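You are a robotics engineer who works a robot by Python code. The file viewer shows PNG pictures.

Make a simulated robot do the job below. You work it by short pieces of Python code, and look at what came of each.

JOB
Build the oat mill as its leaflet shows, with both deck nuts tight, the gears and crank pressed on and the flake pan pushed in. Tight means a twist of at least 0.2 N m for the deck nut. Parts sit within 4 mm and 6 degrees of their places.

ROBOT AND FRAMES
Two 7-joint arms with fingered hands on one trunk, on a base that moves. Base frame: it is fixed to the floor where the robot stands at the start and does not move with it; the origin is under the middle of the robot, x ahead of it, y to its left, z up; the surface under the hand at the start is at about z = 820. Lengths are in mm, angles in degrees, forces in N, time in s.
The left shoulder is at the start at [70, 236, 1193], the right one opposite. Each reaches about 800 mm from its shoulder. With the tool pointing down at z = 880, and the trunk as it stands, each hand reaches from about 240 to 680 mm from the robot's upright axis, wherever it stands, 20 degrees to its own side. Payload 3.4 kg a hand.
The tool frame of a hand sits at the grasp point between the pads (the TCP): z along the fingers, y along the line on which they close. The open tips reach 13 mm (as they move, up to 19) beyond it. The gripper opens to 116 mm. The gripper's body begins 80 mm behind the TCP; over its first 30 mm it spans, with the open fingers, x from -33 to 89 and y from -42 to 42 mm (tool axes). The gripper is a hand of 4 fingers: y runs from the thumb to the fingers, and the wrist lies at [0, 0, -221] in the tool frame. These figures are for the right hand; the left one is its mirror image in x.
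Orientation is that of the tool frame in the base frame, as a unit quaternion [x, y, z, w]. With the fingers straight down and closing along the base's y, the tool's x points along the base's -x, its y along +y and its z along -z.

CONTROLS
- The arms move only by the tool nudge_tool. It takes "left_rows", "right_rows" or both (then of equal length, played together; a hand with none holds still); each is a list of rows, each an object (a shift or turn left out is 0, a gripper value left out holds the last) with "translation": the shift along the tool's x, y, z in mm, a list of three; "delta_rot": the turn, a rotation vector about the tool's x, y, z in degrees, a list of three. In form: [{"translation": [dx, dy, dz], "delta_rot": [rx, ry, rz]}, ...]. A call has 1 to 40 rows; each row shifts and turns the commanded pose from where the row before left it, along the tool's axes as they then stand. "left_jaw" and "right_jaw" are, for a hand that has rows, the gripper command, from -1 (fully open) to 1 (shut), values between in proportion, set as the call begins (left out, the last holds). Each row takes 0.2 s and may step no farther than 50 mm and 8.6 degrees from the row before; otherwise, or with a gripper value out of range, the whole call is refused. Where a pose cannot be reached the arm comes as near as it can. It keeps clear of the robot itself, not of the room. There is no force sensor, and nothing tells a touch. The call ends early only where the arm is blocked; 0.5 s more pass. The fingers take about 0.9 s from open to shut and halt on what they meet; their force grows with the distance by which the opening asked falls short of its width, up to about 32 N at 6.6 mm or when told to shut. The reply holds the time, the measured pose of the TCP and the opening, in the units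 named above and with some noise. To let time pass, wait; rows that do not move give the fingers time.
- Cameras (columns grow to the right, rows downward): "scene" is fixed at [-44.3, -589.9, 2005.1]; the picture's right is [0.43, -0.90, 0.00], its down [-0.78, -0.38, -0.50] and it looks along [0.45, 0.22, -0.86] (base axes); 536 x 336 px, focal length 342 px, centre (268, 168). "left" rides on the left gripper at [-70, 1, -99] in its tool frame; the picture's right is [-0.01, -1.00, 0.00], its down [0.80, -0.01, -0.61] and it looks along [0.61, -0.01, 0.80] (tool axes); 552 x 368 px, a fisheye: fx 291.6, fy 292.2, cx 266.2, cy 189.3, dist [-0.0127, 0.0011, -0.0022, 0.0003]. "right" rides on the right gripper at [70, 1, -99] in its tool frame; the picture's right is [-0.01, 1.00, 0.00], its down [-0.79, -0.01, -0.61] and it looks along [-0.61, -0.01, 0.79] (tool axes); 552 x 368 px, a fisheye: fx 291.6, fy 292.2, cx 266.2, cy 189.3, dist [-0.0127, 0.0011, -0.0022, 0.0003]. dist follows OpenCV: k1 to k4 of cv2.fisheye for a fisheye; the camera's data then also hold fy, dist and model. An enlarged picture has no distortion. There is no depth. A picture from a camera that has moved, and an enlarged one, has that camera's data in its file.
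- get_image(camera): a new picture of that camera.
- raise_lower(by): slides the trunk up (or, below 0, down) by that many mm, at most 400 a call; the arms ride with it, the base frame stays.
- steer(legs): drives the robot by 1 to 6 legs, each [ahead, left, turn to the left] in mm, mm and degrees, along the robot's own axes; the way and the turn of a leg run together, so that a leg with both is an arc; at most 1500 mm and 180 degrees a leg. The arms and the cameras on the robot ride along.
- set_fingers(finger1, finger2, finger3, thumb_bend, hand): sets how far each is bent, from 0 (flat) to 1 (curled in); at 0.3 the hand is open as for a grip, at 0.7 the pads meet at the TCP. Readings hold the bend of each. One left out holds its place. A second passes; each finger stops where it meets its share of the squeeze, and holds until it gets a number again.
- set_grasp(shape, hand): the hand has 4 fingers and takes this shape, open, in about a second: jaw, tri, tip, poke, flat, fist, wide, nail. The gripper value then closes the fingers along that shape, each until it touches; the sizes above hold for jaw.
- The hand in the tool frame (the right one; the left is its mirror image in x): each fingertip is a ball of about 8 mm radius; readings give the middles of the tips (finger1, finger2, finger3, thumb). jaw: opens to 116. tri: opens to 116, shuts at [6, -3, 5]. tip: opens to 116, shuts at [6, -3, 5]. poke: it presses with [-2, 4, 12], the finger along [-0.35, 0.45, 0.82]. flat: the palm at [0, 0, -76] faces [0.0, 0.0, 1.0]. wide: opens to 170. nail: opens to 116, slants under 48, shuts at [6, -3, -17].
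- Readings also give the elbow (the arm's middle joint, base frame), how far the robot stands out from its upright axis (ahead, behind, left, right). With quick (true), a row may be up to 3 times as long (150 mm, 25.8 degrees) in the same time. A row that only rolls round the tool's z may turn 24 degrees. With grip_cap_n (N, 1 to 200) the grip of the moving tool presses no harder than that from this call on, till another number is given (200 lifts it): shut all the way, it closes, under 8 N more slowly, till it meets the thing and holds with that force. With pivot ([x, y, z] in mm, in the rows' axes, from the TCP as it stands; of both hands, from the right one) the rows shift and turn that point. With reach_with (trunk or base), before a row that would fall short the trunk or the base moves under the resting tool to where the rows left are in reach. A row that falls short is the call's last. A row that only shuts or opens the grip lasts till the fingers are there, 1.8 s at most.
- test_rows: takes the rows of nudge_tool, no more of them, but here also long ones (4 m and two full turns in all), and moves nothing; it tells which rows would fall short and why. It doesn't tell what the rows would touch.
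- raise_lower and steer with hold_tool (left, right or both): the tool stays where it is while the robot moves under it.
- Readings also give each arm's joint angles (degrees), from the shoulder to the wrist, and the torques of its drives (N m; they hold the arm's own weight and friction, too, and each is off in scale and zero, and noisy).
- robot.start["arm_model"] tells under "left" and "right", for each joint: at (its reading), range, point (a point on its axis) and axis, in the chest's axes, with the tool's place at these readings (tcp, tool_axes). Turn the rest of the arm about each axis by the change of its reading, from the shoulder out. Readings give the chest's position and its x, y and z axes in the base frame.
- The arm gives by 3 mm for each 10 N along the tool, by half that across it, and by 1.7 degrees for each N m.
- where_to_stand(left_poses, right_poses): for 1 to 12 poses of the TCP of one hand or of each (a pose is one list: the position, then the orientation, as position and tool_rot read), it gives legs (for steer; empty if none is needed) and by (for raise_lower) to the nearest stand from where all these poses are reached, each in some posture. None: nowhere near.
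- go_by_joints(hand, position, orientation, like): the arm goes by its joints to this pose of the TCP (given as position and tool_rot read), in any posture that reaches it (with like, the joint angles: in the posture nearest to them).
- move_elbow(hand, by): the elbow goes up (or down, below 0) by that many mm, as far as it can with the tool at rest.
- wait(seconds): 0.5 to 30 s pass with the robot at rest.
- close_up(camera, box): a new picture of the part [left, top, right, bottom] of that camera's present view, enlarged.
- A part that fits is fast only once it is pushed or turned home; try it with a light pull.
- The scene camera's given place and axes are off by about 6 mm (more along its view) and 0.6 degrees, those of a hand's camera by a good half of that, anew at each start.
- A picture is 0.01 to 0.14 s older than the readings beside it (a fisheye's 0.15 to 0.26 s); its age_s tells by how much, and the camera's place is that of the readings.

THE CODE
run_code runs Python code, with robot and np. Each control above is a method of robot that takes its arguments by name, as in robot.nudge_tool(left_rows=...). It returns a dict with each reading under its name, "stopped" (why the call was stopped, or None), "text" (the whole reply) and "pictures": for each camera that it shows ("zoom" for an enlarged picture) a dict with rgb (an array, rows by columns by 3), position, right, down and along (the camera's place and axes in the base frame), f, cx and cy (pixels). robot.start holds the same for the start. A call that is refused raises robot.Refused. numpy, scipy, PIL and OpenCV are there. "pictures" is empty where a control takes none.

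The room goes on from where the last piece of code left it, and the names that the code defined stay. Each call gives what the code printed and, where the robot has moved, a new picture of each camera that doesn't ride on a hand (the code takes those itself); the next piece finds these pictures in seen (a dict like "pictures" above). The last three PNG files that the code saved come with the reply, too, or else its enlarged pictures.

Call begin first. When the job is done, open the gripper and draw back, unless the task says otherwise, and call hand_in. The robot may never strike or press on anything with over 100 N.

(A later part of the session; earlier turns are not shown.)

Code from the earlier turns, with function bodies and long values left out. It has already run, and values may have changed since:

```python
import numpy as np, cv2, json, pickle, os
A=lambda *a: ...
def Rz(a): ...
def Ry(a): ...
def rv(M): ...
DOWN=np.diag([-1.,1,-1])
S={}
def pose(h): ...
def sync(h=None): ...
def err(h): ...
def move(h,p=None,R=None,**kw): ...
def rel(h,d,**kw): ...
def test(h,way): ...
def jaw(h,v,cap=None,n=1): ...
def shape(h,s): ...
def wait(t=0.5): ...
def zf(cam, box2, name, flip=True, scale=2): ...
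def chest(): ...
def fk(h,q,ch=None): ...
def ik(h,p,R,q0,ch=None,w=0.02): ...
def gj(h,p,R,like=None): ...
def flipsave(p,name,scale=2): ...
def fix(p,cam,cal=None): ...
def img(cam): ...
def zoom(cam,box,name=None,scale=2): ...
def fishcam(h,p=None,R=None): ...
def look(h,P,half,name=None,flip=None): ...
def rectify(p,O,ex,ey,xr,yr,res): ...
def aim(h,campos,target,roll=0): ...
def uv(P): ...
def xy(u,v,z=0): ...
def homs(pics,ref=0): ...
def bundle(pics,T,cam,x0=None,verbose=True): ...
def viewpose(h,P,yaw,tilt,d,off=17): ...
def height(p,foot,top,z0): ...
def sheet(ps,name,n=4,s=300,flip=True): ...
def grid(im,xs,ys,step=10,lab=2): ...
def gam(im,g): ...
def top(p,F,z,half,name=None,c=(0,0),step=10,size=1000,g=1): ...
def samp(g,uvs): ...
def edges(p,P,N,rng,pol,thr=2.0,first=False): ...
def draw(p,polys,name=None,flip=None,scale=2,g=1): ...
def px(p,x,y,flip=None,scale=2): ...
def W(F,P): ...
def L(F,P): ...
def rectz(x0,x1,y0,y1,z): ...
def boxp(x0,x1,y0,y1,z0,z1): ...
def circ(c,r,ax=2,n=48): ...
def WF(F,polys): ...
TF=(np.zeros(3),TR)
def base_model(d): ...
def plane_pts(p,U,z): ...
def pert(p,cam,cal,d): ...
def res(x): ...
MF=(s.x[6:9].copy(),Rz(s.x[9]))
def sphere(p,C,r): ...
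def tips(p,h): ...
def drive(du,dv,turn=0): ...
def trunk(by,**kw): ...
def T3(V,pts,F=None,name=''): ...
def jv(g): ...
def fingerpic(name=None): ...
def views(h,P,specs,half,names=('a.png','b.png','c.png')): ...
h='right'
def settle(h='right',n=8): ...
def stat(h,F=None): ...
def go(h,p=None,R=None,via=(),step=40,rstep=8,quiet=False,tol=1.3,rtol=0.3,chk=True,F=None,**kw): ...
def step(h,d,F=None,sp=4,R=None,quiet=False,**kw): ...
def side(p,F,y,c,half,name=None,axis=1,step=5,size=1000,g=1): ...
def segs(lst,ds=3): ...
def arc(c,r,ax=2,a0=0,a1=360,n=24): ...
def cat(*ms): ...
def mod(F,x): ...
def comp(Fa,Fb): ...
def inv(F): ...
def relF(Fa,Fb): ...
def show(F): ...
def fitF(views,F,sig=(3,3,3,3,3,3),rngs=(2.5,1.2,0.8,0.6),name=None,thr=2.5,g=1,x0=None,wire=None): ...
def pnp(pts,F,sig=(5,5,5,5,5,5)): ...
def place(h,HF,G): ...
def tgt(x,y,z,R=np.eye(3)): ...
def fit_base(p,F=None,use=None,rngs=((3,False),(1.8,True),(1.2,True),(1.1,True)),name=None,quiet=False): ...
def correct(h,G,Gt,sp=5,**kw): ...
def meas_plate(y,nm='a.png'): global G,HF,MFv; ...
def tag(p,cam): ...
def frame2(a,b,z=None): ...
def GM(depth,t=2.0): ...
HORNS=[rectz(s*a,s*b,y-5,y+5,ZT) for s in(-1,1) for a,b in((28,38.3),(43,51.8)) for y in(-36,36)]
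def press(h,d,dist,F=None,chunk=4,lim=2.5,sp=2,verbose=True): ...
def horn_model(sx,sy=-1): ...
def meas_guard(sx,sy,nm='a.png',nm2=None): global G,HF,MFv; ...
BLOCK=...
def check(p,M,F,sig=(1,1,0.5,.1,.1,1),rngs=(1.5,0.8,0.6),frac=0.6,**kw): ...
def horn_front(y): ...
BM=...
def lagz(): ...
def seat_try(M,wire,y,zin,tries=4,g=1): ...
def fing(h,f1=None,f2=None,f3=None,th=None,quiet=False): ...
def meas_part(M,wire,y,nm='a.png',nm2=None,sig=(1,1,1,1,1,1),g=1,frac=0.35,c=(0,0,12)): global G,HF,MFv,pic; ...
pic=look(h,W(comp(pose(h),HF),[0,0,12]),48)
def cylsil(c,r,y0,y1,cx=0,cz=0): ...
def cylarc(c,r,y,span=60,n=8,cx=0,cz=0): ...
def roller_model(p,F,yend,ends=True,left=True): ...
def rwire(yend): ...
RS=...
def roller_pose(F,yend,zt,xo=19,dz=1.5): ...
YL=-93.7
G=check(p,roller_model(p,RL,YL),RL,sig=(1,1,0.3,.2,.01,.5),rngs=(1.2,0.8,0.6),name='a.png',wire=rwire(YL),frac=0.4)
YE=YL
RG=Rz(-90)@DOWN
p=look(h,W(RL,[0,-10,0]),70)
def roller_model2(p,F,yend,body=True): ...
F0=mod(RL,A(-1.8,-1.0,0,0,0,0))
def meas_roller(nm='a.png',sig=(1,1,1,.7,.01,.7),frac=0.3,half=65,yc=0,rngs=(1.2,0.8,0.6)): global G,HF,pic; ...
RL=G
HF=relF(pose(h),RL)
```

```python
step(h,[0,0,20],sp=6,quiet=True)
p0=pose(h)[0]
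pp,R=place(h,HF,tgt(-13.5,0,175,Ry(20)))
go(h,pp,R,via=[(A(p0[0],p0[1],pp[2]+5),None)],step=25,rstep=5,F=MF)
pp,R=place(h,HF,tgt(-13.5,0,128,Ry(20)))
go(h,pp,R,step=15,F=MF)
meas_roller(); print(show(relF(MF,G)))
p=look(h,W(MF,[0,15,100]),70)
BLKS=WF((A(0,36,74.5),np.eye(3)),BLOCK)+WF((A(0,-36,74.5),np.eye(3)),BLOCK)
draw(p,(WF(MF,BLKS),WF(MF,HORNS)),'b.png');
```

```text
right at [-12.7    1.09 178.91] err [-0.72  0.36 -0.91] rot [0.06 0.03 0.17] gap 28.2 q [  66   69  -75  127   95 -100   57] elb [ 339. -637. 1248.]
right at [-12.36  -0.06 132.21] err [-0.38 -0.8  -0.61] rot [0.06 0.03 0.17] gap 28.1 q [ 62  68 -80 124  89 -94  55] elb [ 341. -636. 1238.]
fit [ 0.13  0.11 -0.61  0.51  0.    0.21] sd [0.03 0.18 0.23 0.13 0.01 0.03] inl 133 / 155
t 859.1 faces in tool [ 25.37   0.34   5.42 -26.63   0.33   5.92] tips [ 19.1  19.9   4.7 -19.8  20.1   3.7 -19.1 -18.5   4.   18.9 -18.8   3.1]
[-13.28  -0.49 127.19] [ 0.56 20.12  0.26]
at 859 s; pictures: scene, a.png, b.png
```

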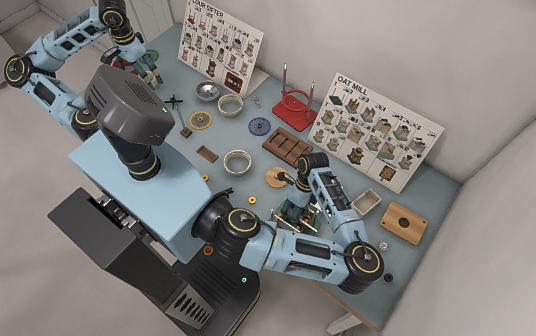

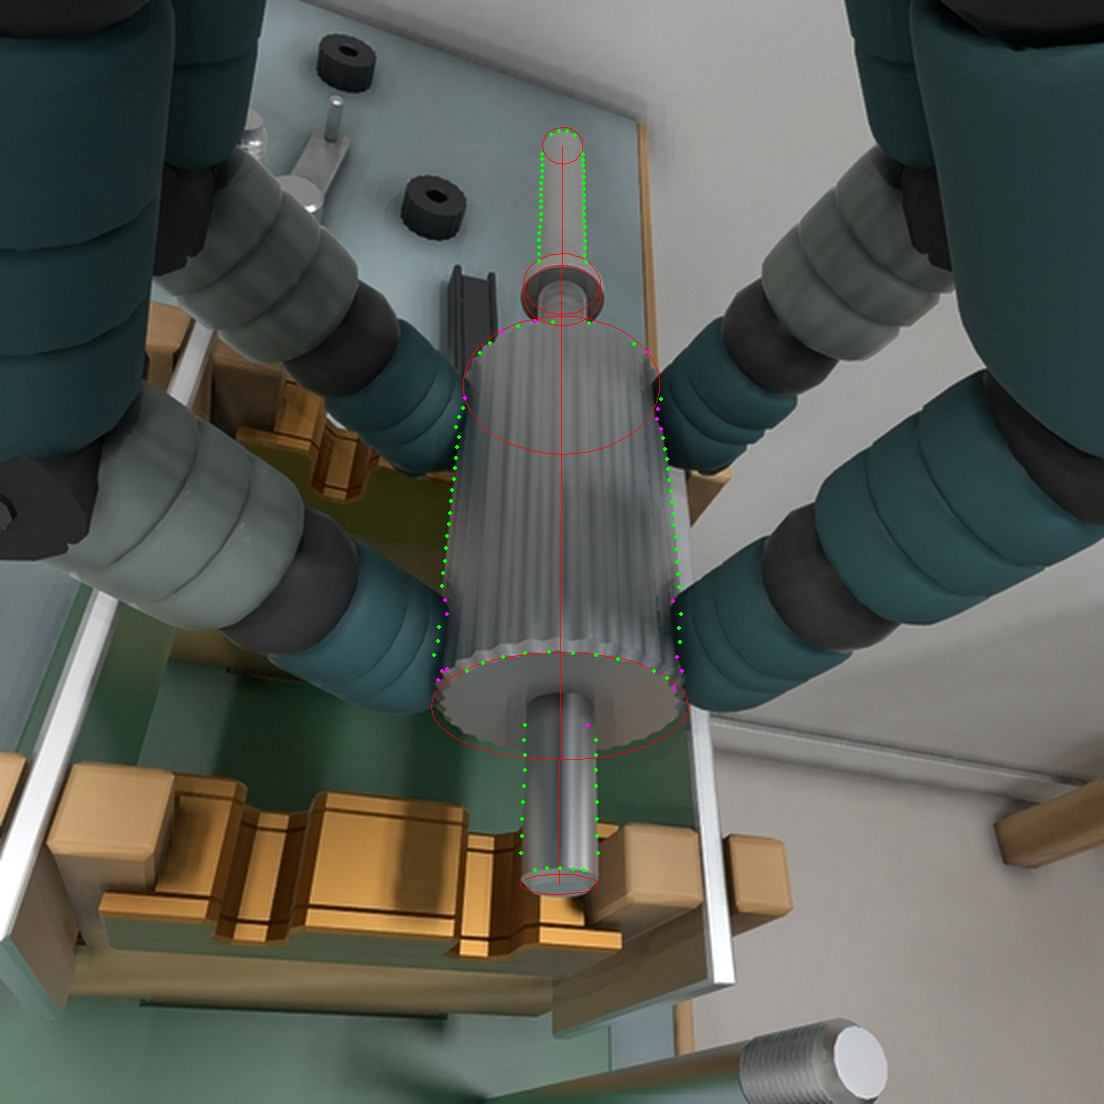

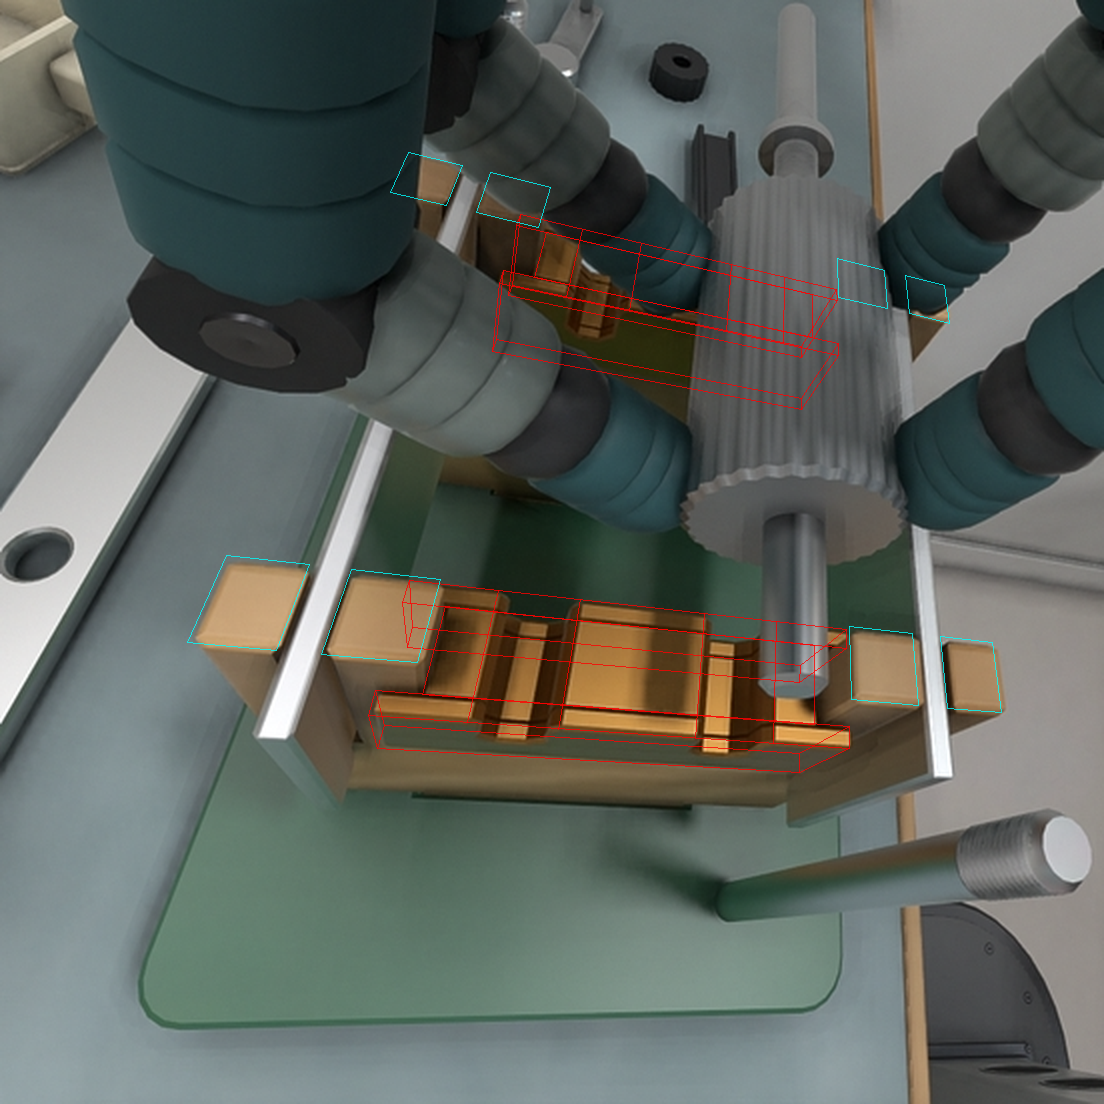

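```python
step(h,[0,0.8,-13],MF,sp=4)
meas_roller(); 
p=look(h,W(MF,[0,25,100]),55)
Bv=fitF([(p,BM)],tgt(0,36,74.5),sig=(1,1,0.3,.1,.1,.2),rngs=(1.5,0.8,0.6),name='b.png',wire=BLOCK)
MFv=comp(Bv,(A(0,-36,-74.5),np.eye(3))); G=comp(p['tool'],HF)
print(show(relF(MF,G)),show(relF(MFv,G)))
```

```text
right at [-12.27   0.98 119.11] err [-0.29 -0.56 -0.71] rot [0.07 0.03 0.26] gap 28.1
fit [-0.01  0.09  0.03  0.03  0.    0.  ] sd [0.03 0.18 0.22 0.12 0.01 0.03] inl 134 / 155
t 860.8 faces in tool [ 25.46   0.33   5.38 -26.53   0.32   5.9 ] tips [ 19.1  19.9   4.7 -19.8  20.1   3.7 -19.1 -18.5   4.   18.9 -18.8   3.1]
fit [-0.36 -0.73 -0.71  0.02 -0.06  0.01] sd [0.06 0.07 0.16 0.1  0.1  0.12] inl 75 / 137
[-14.52   0.18 114.01] [ 0.56 20.06  0.25] [-14.13   0.92 114.74] [ 0.54 20.12  0.24]
at 861 s; pictures: scene, a.png, b.png
```

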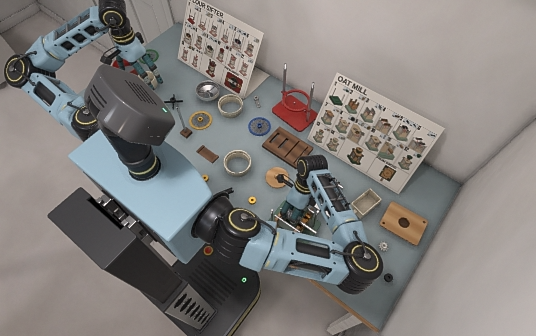

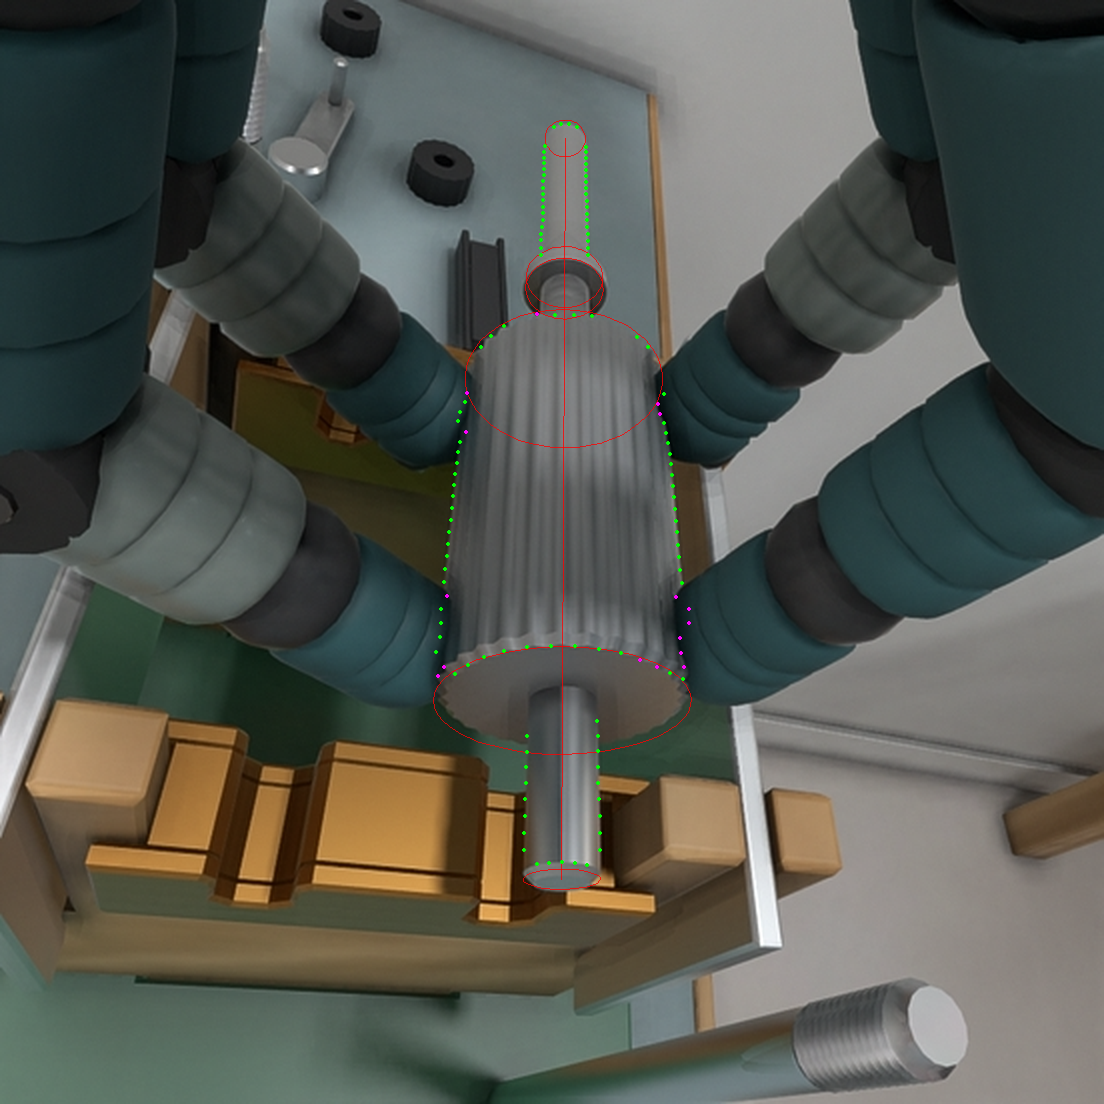

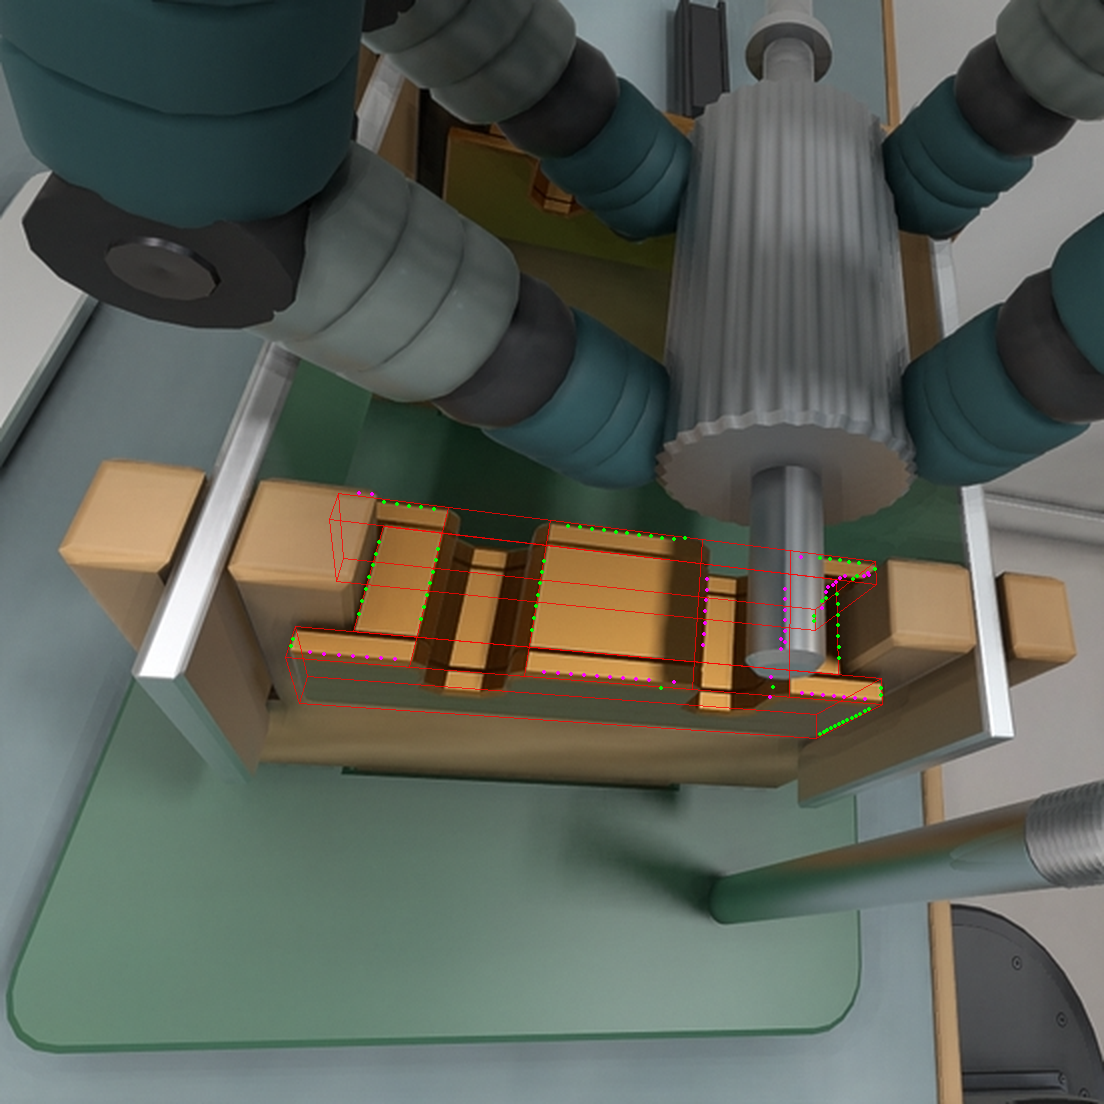

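```python
step(h,[1.0,-0.3,0],MF,sp=1,quiet=True)
press(h,[0,0,-1],6,chunk=2,lim=2,sp=1)
meas_roller(); print(show(relF(MF,G)))
look('scene',W(MF,[-15,0,110]),70,'c.png');
```

```text
pressed 6 lags [0.9, 0.6, 1.3]
right at [-12.89   0.54 114.21] err [-1.92 -0.69  0.39] rot [0.04 0.2  0.17] gap 28.2
fit [-0.02 -0.21 -0.23 -0.06  0.   -0.01] sd [0.03 0.17 0.22 0.12 0.01 0.03] inl 134 / 155
t 864.5 faces in tool [ 25.26   0.31   5.63 -26.74   0.3    6.1 ] tips [ 19.1  19.9   4.7 -19.1  19.5   3.5 -19.1 -18.5   4.   18.9 -18.8   3.1]
[-14.3    0.62 108.18] [ 0.6  20.18  0.23]
at 865 s; pictures: scene, a.png, c.png
```

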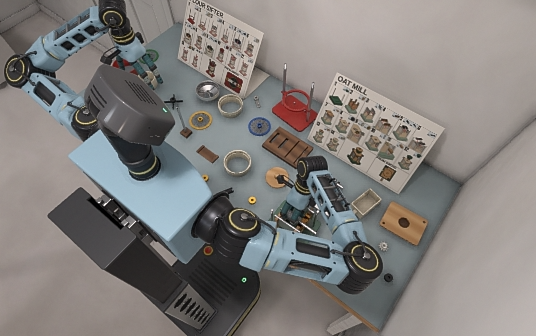

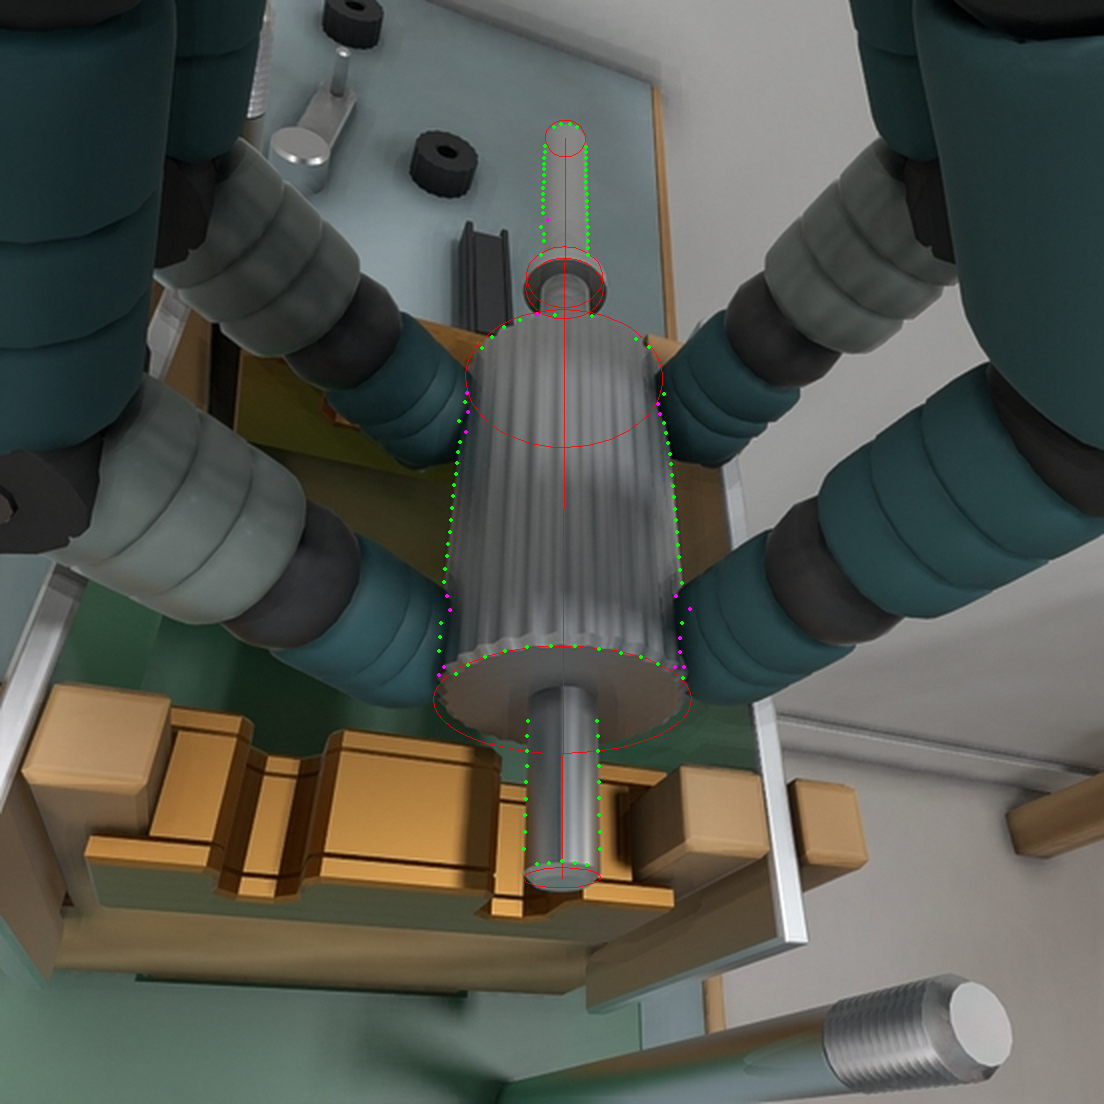

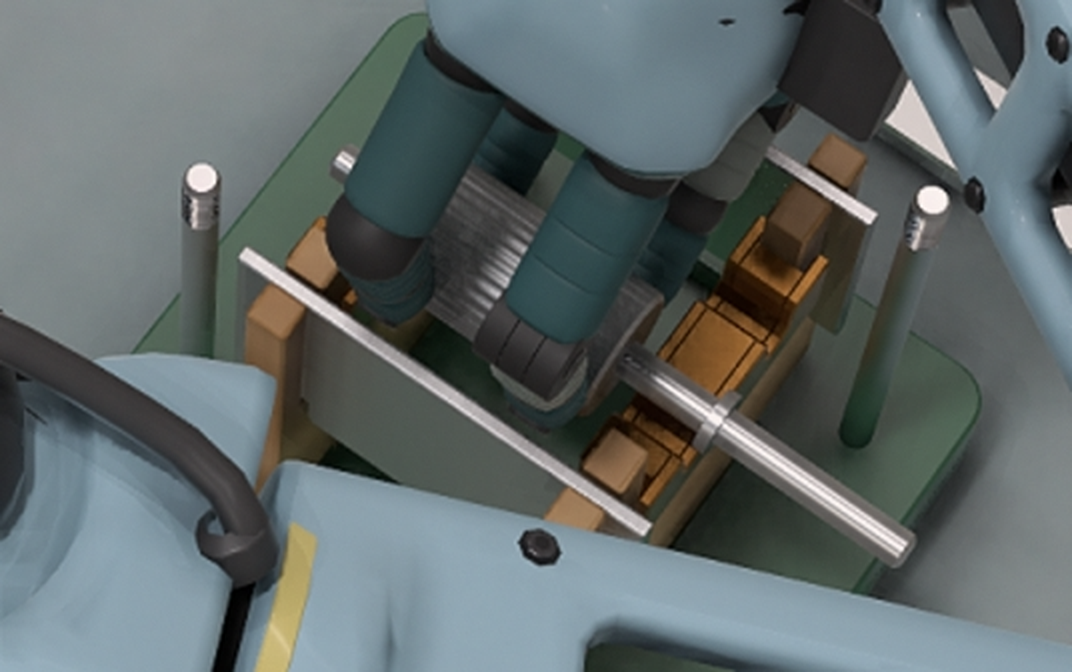

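```python
jaw(h,jv(34)); wait(0.7); stat(h,MF)
p=look(h,W(MF,[-5,5,95]),70); draw(p,WF(tgt(-15.2,0,90.5),rwire(YL)),'a.png')
```

```text
right gap 33.3 tips [[19.5, 24.5, 5.3], [-18.4, 24.2, 4.3], [-18.6, -24.4, 3.7], [19.5, -24.2, 3.9]]
right at [-14.09   0.91 113.71] err [-3.11 -0.33 -0.11] rot [-0.03  0.11  0.19] gap 34.6
at 866 s; pictures: scene, a.png
```

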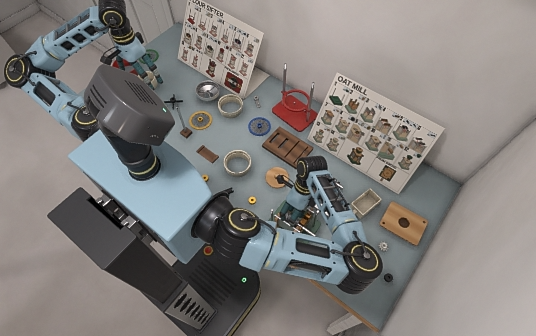

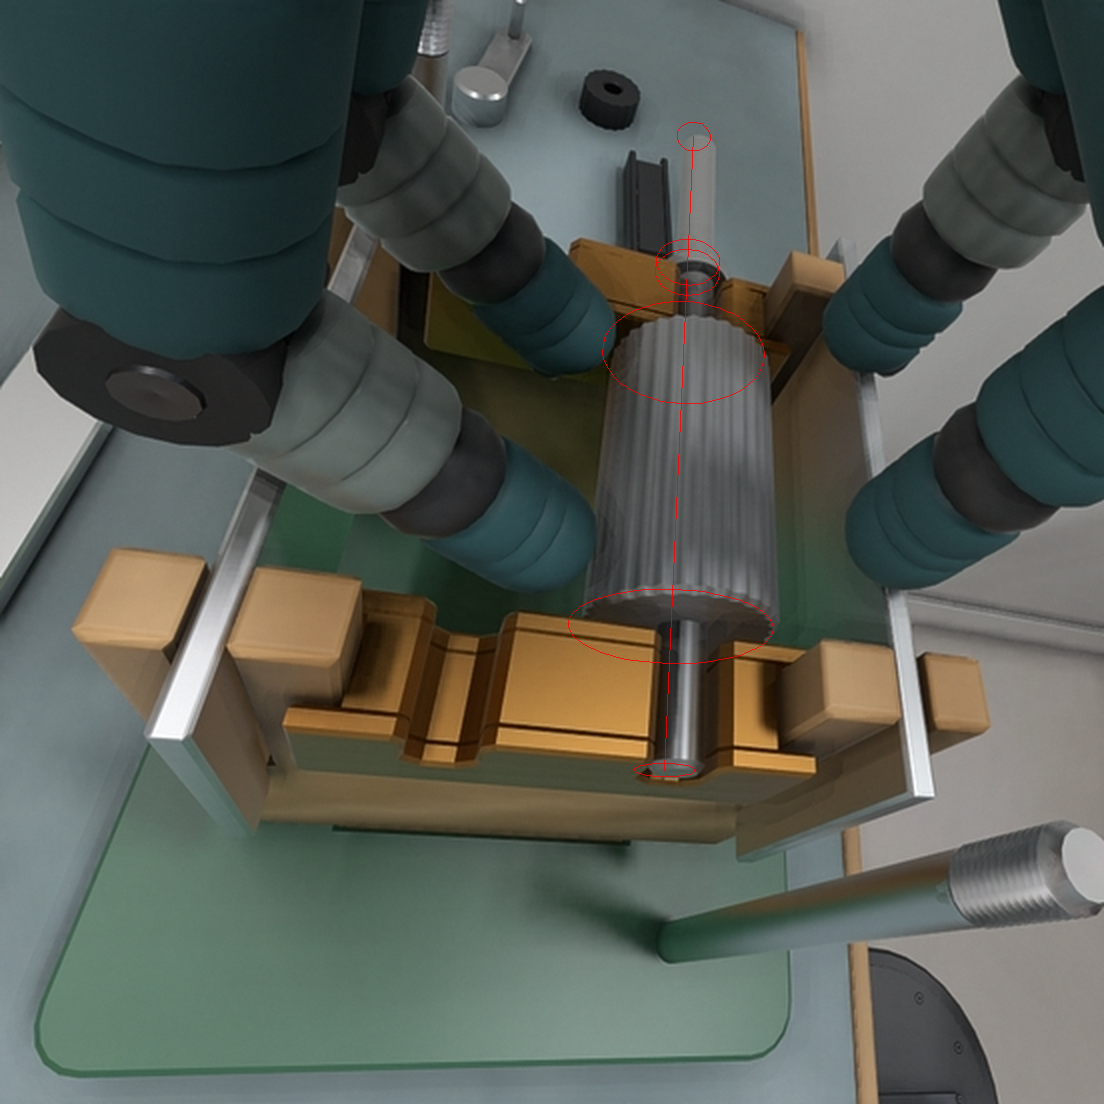

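```python
step(h,[4,0,12],MF,sp=4,quiet=True); step(h,[5,0,45],MF,sp=15,quiet=True)
go(h,W(MF,[0,0,165]),MF[1]@RG,F=MF)
p=look(h,W(MF,[-5,5,95]),75)
F0=tgt(-15.5,0,89); RLs=fitF([(p,roller_model2(p,F0,YL))],F0,sig=(2,2,2,.5,.01,.5),rngs=(1.5,0.8,0.6),name='a.png',wire=rwire(YL)); print(show(relF(MF,RLs)))
Bv=fitF([(p,BM)],tgt(0,36,74.5),sig=(1,1,1,.1,.1,.2),rngs=(1.5,0.8,0.6))
jaw(h,jv(46))
YE=YS=-62.7
go(h,W(RS,[0,0,45]),RS[1]@RG,via=[(W(RS,[0,0,175]),None)])
p=look(h,W(RS,[0,-5,0]),65); F0=mod(RS,A(-0.7,0,0.7,0,0,0))
RS=fitF([(p,roller_model2(p,F0,YE))],F0,sig=(2,2,.5,.1,.01,.5),rngs=(1.5,0.8,0.6),name='b.png',wire=rwire(YE)); print(show(relF(TF,RS)))
```

```text
right at [ -0.61  -0.1  164.01] err [-0.61 -0.1  -0.99] rot [ 0.07 -0.09 -0.15] gap 34.6 q [ 63  79 -76 141  77 -86  61] elb [ 300. -653. 1262.]
fit [-0.41 -0.92 -0.49 -0.33 -0.    0.16] sd [0.04 0.14 0.31 0.16 0.01 0.04] inl 140 / 155
[-15.91  -0.92  88.51] [-0.33 -0.    0.16]
fit [-0.5  -0.02 -0.19  0.03  0.   -0.22] sd [0.05 0.07 0.26 0.1  0.1  0.11] inl 78 / 137
right gap 45.4 tips [[19.8, 29.4, 5.2], [-19.0, 30.2, 4.9], [-18.7, -30.7, 4.6], [19.5, -31.1, 3.7]]
right at [ 712.12 -403.36  883.4 ] err [-0.17 -0.03 -0.62] rot [-0.13 -0.05  0.12] gap 46.3 q [ 63  35 -79  64  72 -76  30] elb [ 440. -523. 1187.]
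fit [-0.06 -0.39  1.03 -0.06  0.   -0.06] sd [0.03 0.13 0.21 0.09 0.01 0.07] inl 99 / 125
[ 711.53 -403.55  840.75] [ 0.14  0.   -0.83]
at 877 s; pictures: scene, a.png, b.png
```

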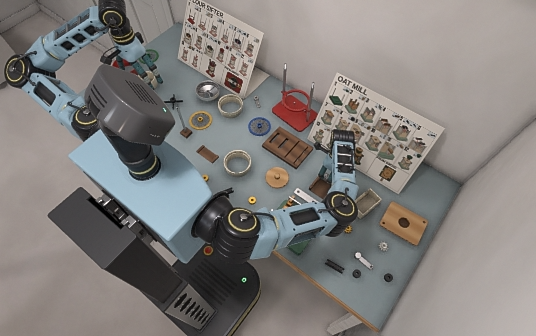

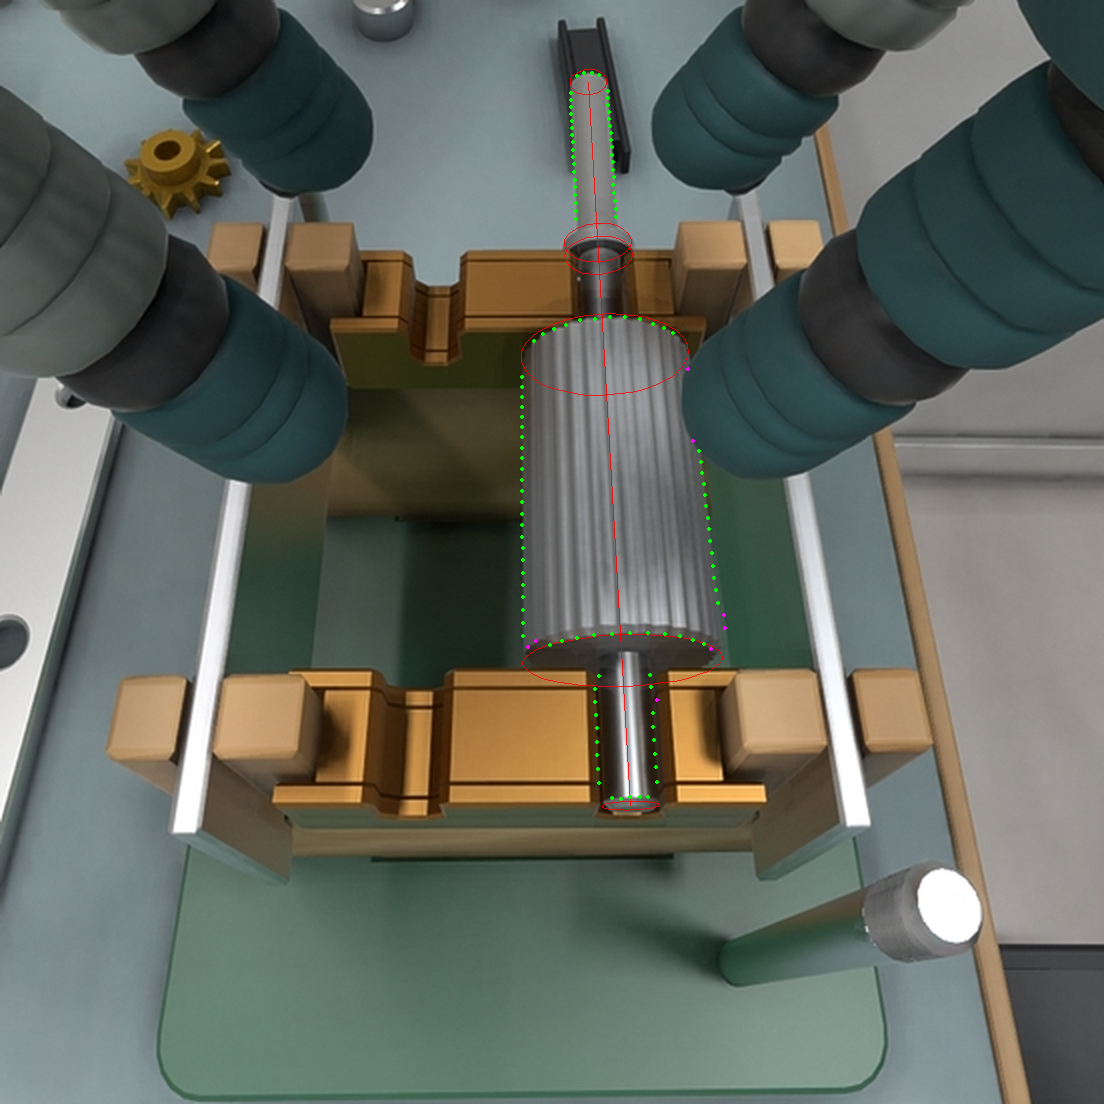

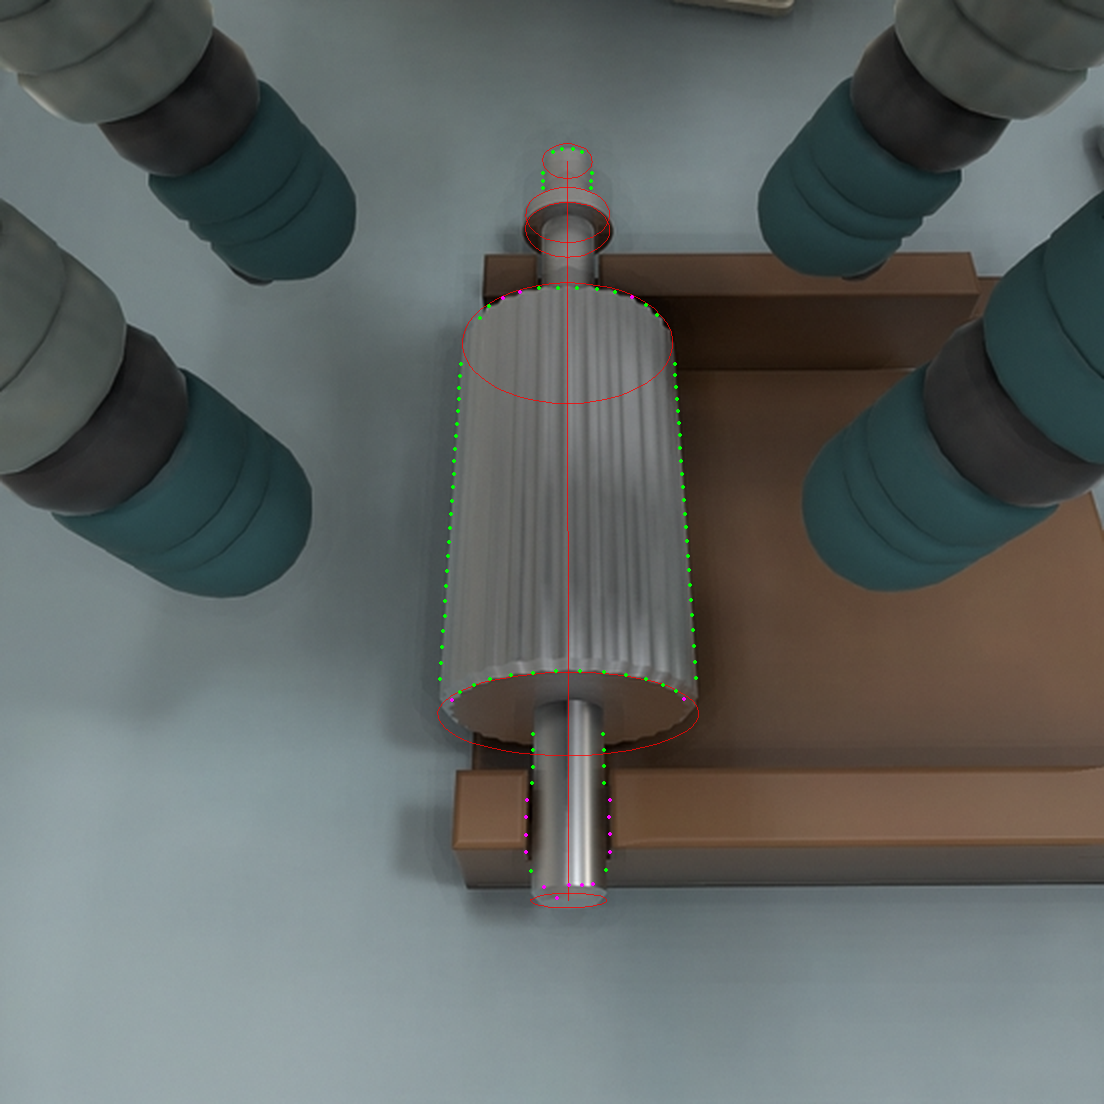

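```python
go(h,W(RS,[0,0,5.7]),RS[1]@RG,step=10,tol=0.8)
HF=relF(pose(h),RS); meas_roller(sig=(1,1,1,.2,.01,.5)); RS=G
jaw(h,jv(18)); wait(0.5)
HF=relF(pose(h),RS); meas_roller(); print(show(relF(RS,G)))
step(h,[0,0,6],sp=2); meas_roller(); print(show(relF(RS,G)))
wait(4); meas_roller('b.png'); print(show(relF(RS,G)),S['right_finger_gap'])
```

```text
right at [ 711.29 -403.74  847.5 ] err [-0.25 -0.17  1.05] rot [ 0.22  0.32 -0.24] gap 46.3 q [ 60  31 -79  58  71 -72  28] elb [ 442. -509. 1174.]
fit [-0.16  0.21 -1.52 -0.11 -0.    0.06] sd [0.03 0.16 0.19 0.13 0.01 0.06] inl 107 / 125
t 880.1 faces in tool [ 26.36  -0.     8.4  -25.64   0.27   8.16] tips [ 19.3  30.4   5.4 -18.4  31.1   5.2 -19.7 -30.3   4.8  19.5 -31.1   3.7]
right gap 26.4 tips [[19.0, 19.6, 4.3], [-19.0, 19.3, 4.6], [-18.7, -19.5, 3.9], [18.4, -18.1, 3.6]]
fit [ 0.09 -0.91 -0.88 -0.22  0.   -0.33] sd [0.03 0.2  0.24 0.19 0.01 0.06] inl 107 / 125
t 881.8 faces in tool [ 26.08   0.44   8.41 -25.92   0.39   8.06] tips [ 19.   19.6   4.3 -19.   19.3   4.6 -18.7 -19.5   3.9  18.4 -18.1   3.6]
[ 0.28 -0.36 -0.36] [-0.21 -0.12 -0.35]
right at [ 710.73 -403.55  854.  ] err [-0.8   0.02  1.55] rot [ 0.17  0.19 -0.24] gap 26.4
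fit [-0.03 -0.27 -0.43 -0.02 -0.    0.01] sd [0.03 0.18 0.24 0.2  0.01 0.06] inl 102 / 125
t 883.5 faces in tool [ 25.81   0.41   8.85 -26.19   0.37   8.48] tips [ 19.   19.6   4.3 -19.   19.3   4.6 -18.7 -19.5   3.9  18.4 -18.1   3.6]
[-0.14 -0.8   5.89] [ 0.05 -0.11 -0.31]
fit [-0.08 -0.12 -0.08 -0.24  0.   -0.06] sd [0.03 0.18 0.23 0.23 0.01 0.06] inl 108 / 125
t 887.5 faces in tool [ 25.69   0.36   9.04 -26.31   0.26   8.45] tips [ 19.   19.6   4.3 -19.   19.3   4.6 -18.7 -19.5   3.9  18.3 -18.4   3. ]
[ 0.72 -1.04  5.47] [-0.29 -0.06 -0.43] 26.3
at 888 s; pictures: scene, a.png, b.png
```

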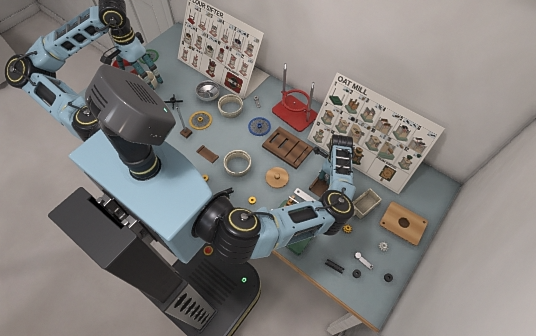

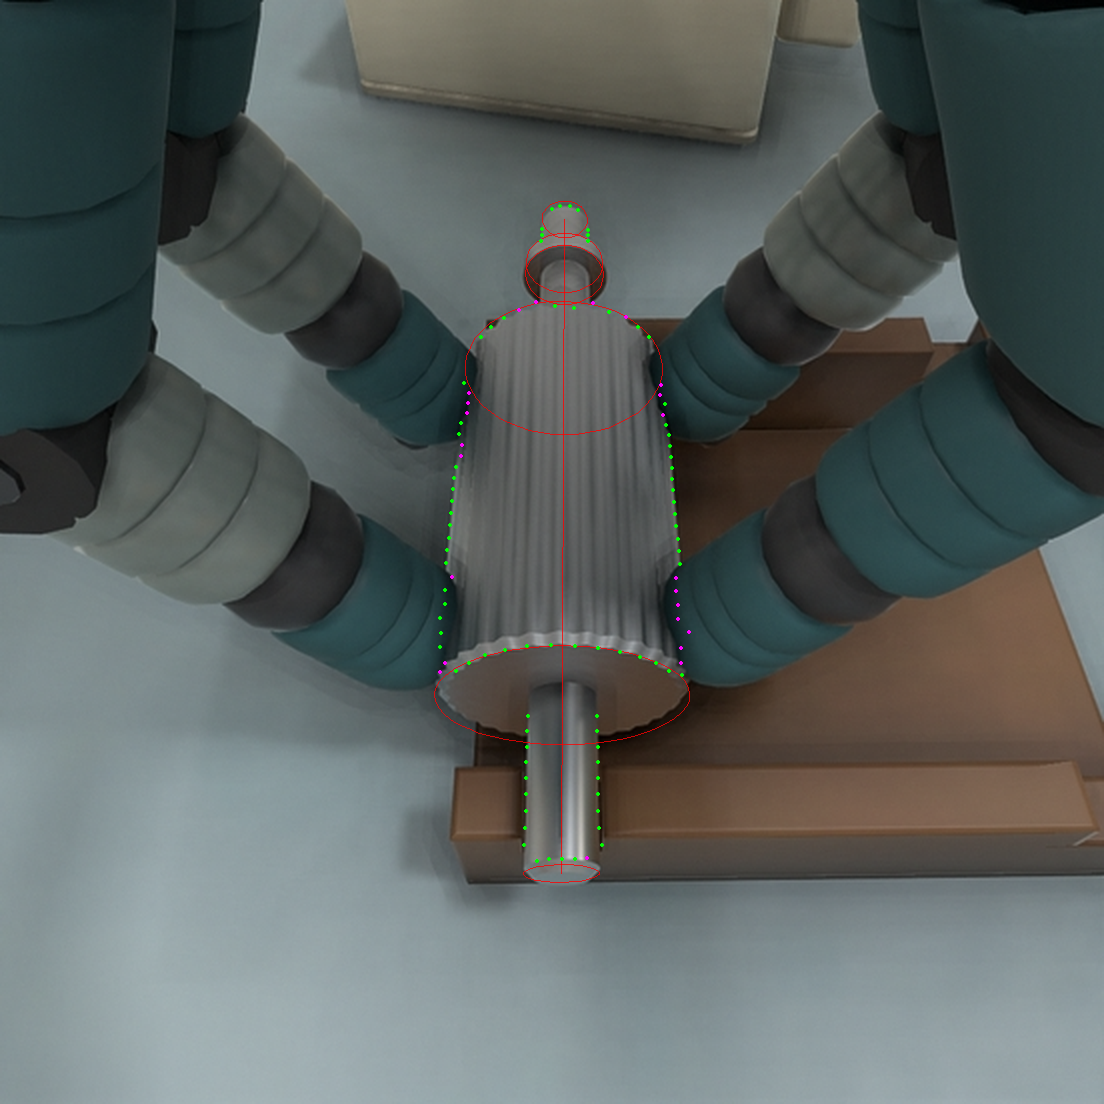

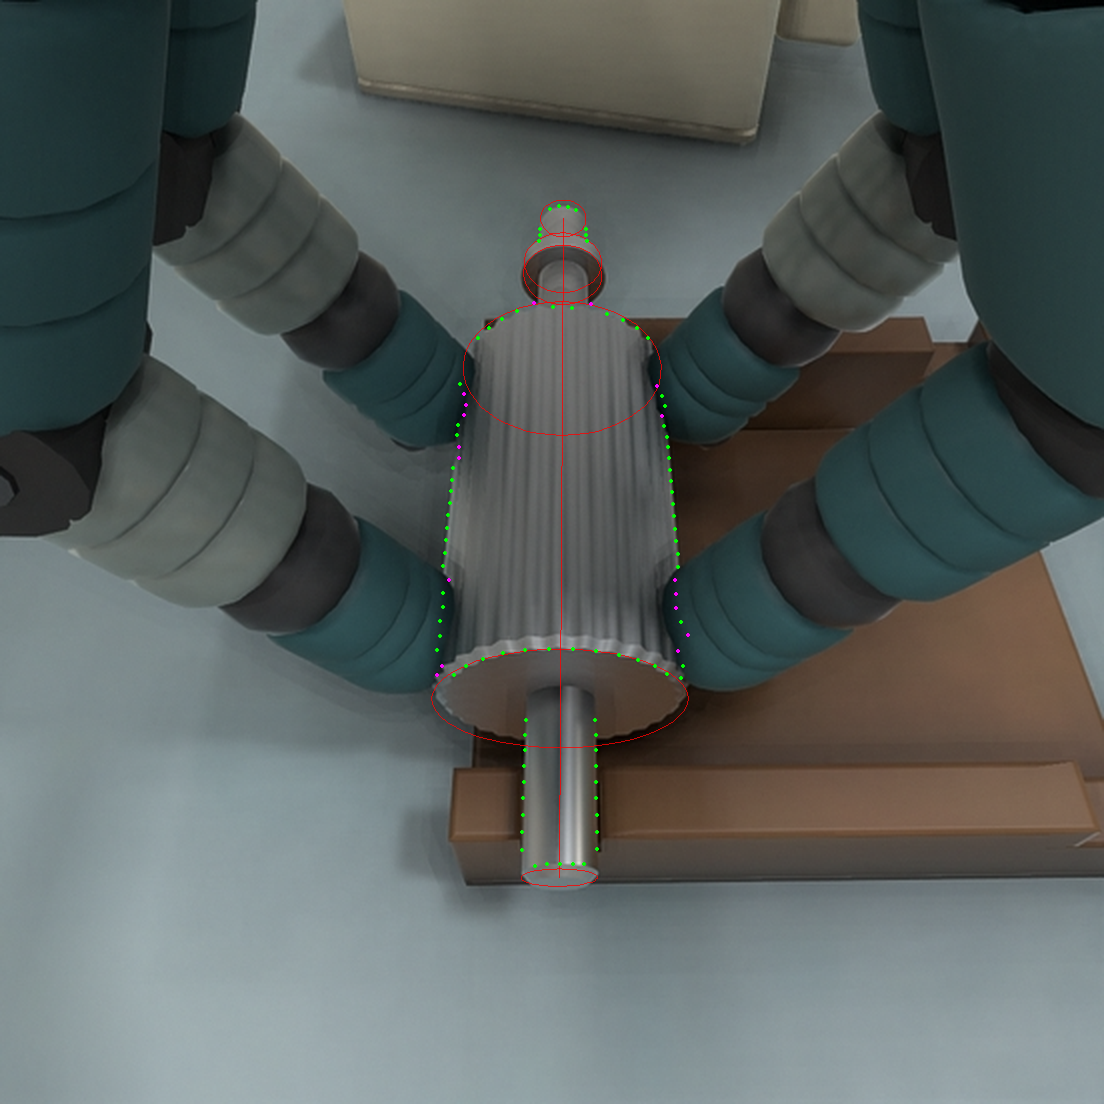

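```python
step(h,[0,0,20],sp=6,quiet=True)
p0=pose(h)[0]
pp,R=place(h,HF,tgt(14.5,-0.3,170,Ry(-7)))
pp2,_=place(h,HF,tgt(14.5,-0.3,118,Ry(-7)))
go(h,pp2,R,via=[(A(p0[0],p0[1],pp[2]),None),(pp,R)],step=22,rstep=5,F=MF)
meas_roller()
p=look(h,W(MF,[0,25,100]),55)
Bv=fitF([(p,BM)],tgt(0,36,74.5),sig=(1,1,0.3,.1,.1,.2),rngs=(1.5,0.8,0.6),name='b.png',wire=BLOCK)
MFv=comp(Bv,(A(0,-36,-74.5),np.eye(3))); G=comp(p['tool'],HF)
print(show(relF(MF,G)),show(relF(MFv,G)))
```

```text
right at [ 12.7    0.19 127.11] err [-0.5   0.28  0.46] rot [-0.3   0.09 -0.  ] gap 25.7 q [ 55  79 -77 141  63 -78  63] elb [ 294. -657. 1255.]
fit [-0.38  0.01 -0.92 -0.66 -0.    0.12] sd [0.03 0.16 0.22 0.19 0.01 0.06] inl 103 / 125
t 896.7 faces in tool [ 25.68  -0.07  10.26 -26.3   -0.06   9.07] tips [ 19.   19.6   4.3 -18.8  17.6   4.7 -18.7 -19.5   3.9  19.1 -19.4   4.1]
fit [-0.31 -0.03 -0.33  0.04 -0.07 -0.14] sd [0.05 0.07 0.2  0.1  0.1  0.1 ] inl 84 / 137
[ 14.9   -0.33 117.53] [-1.04 -6.91  0.25] [ 15.35  -0.23 117.86] [-1.07 -6.84  0.39]
at 897 s; pictures: scene, a.png, b.png
```

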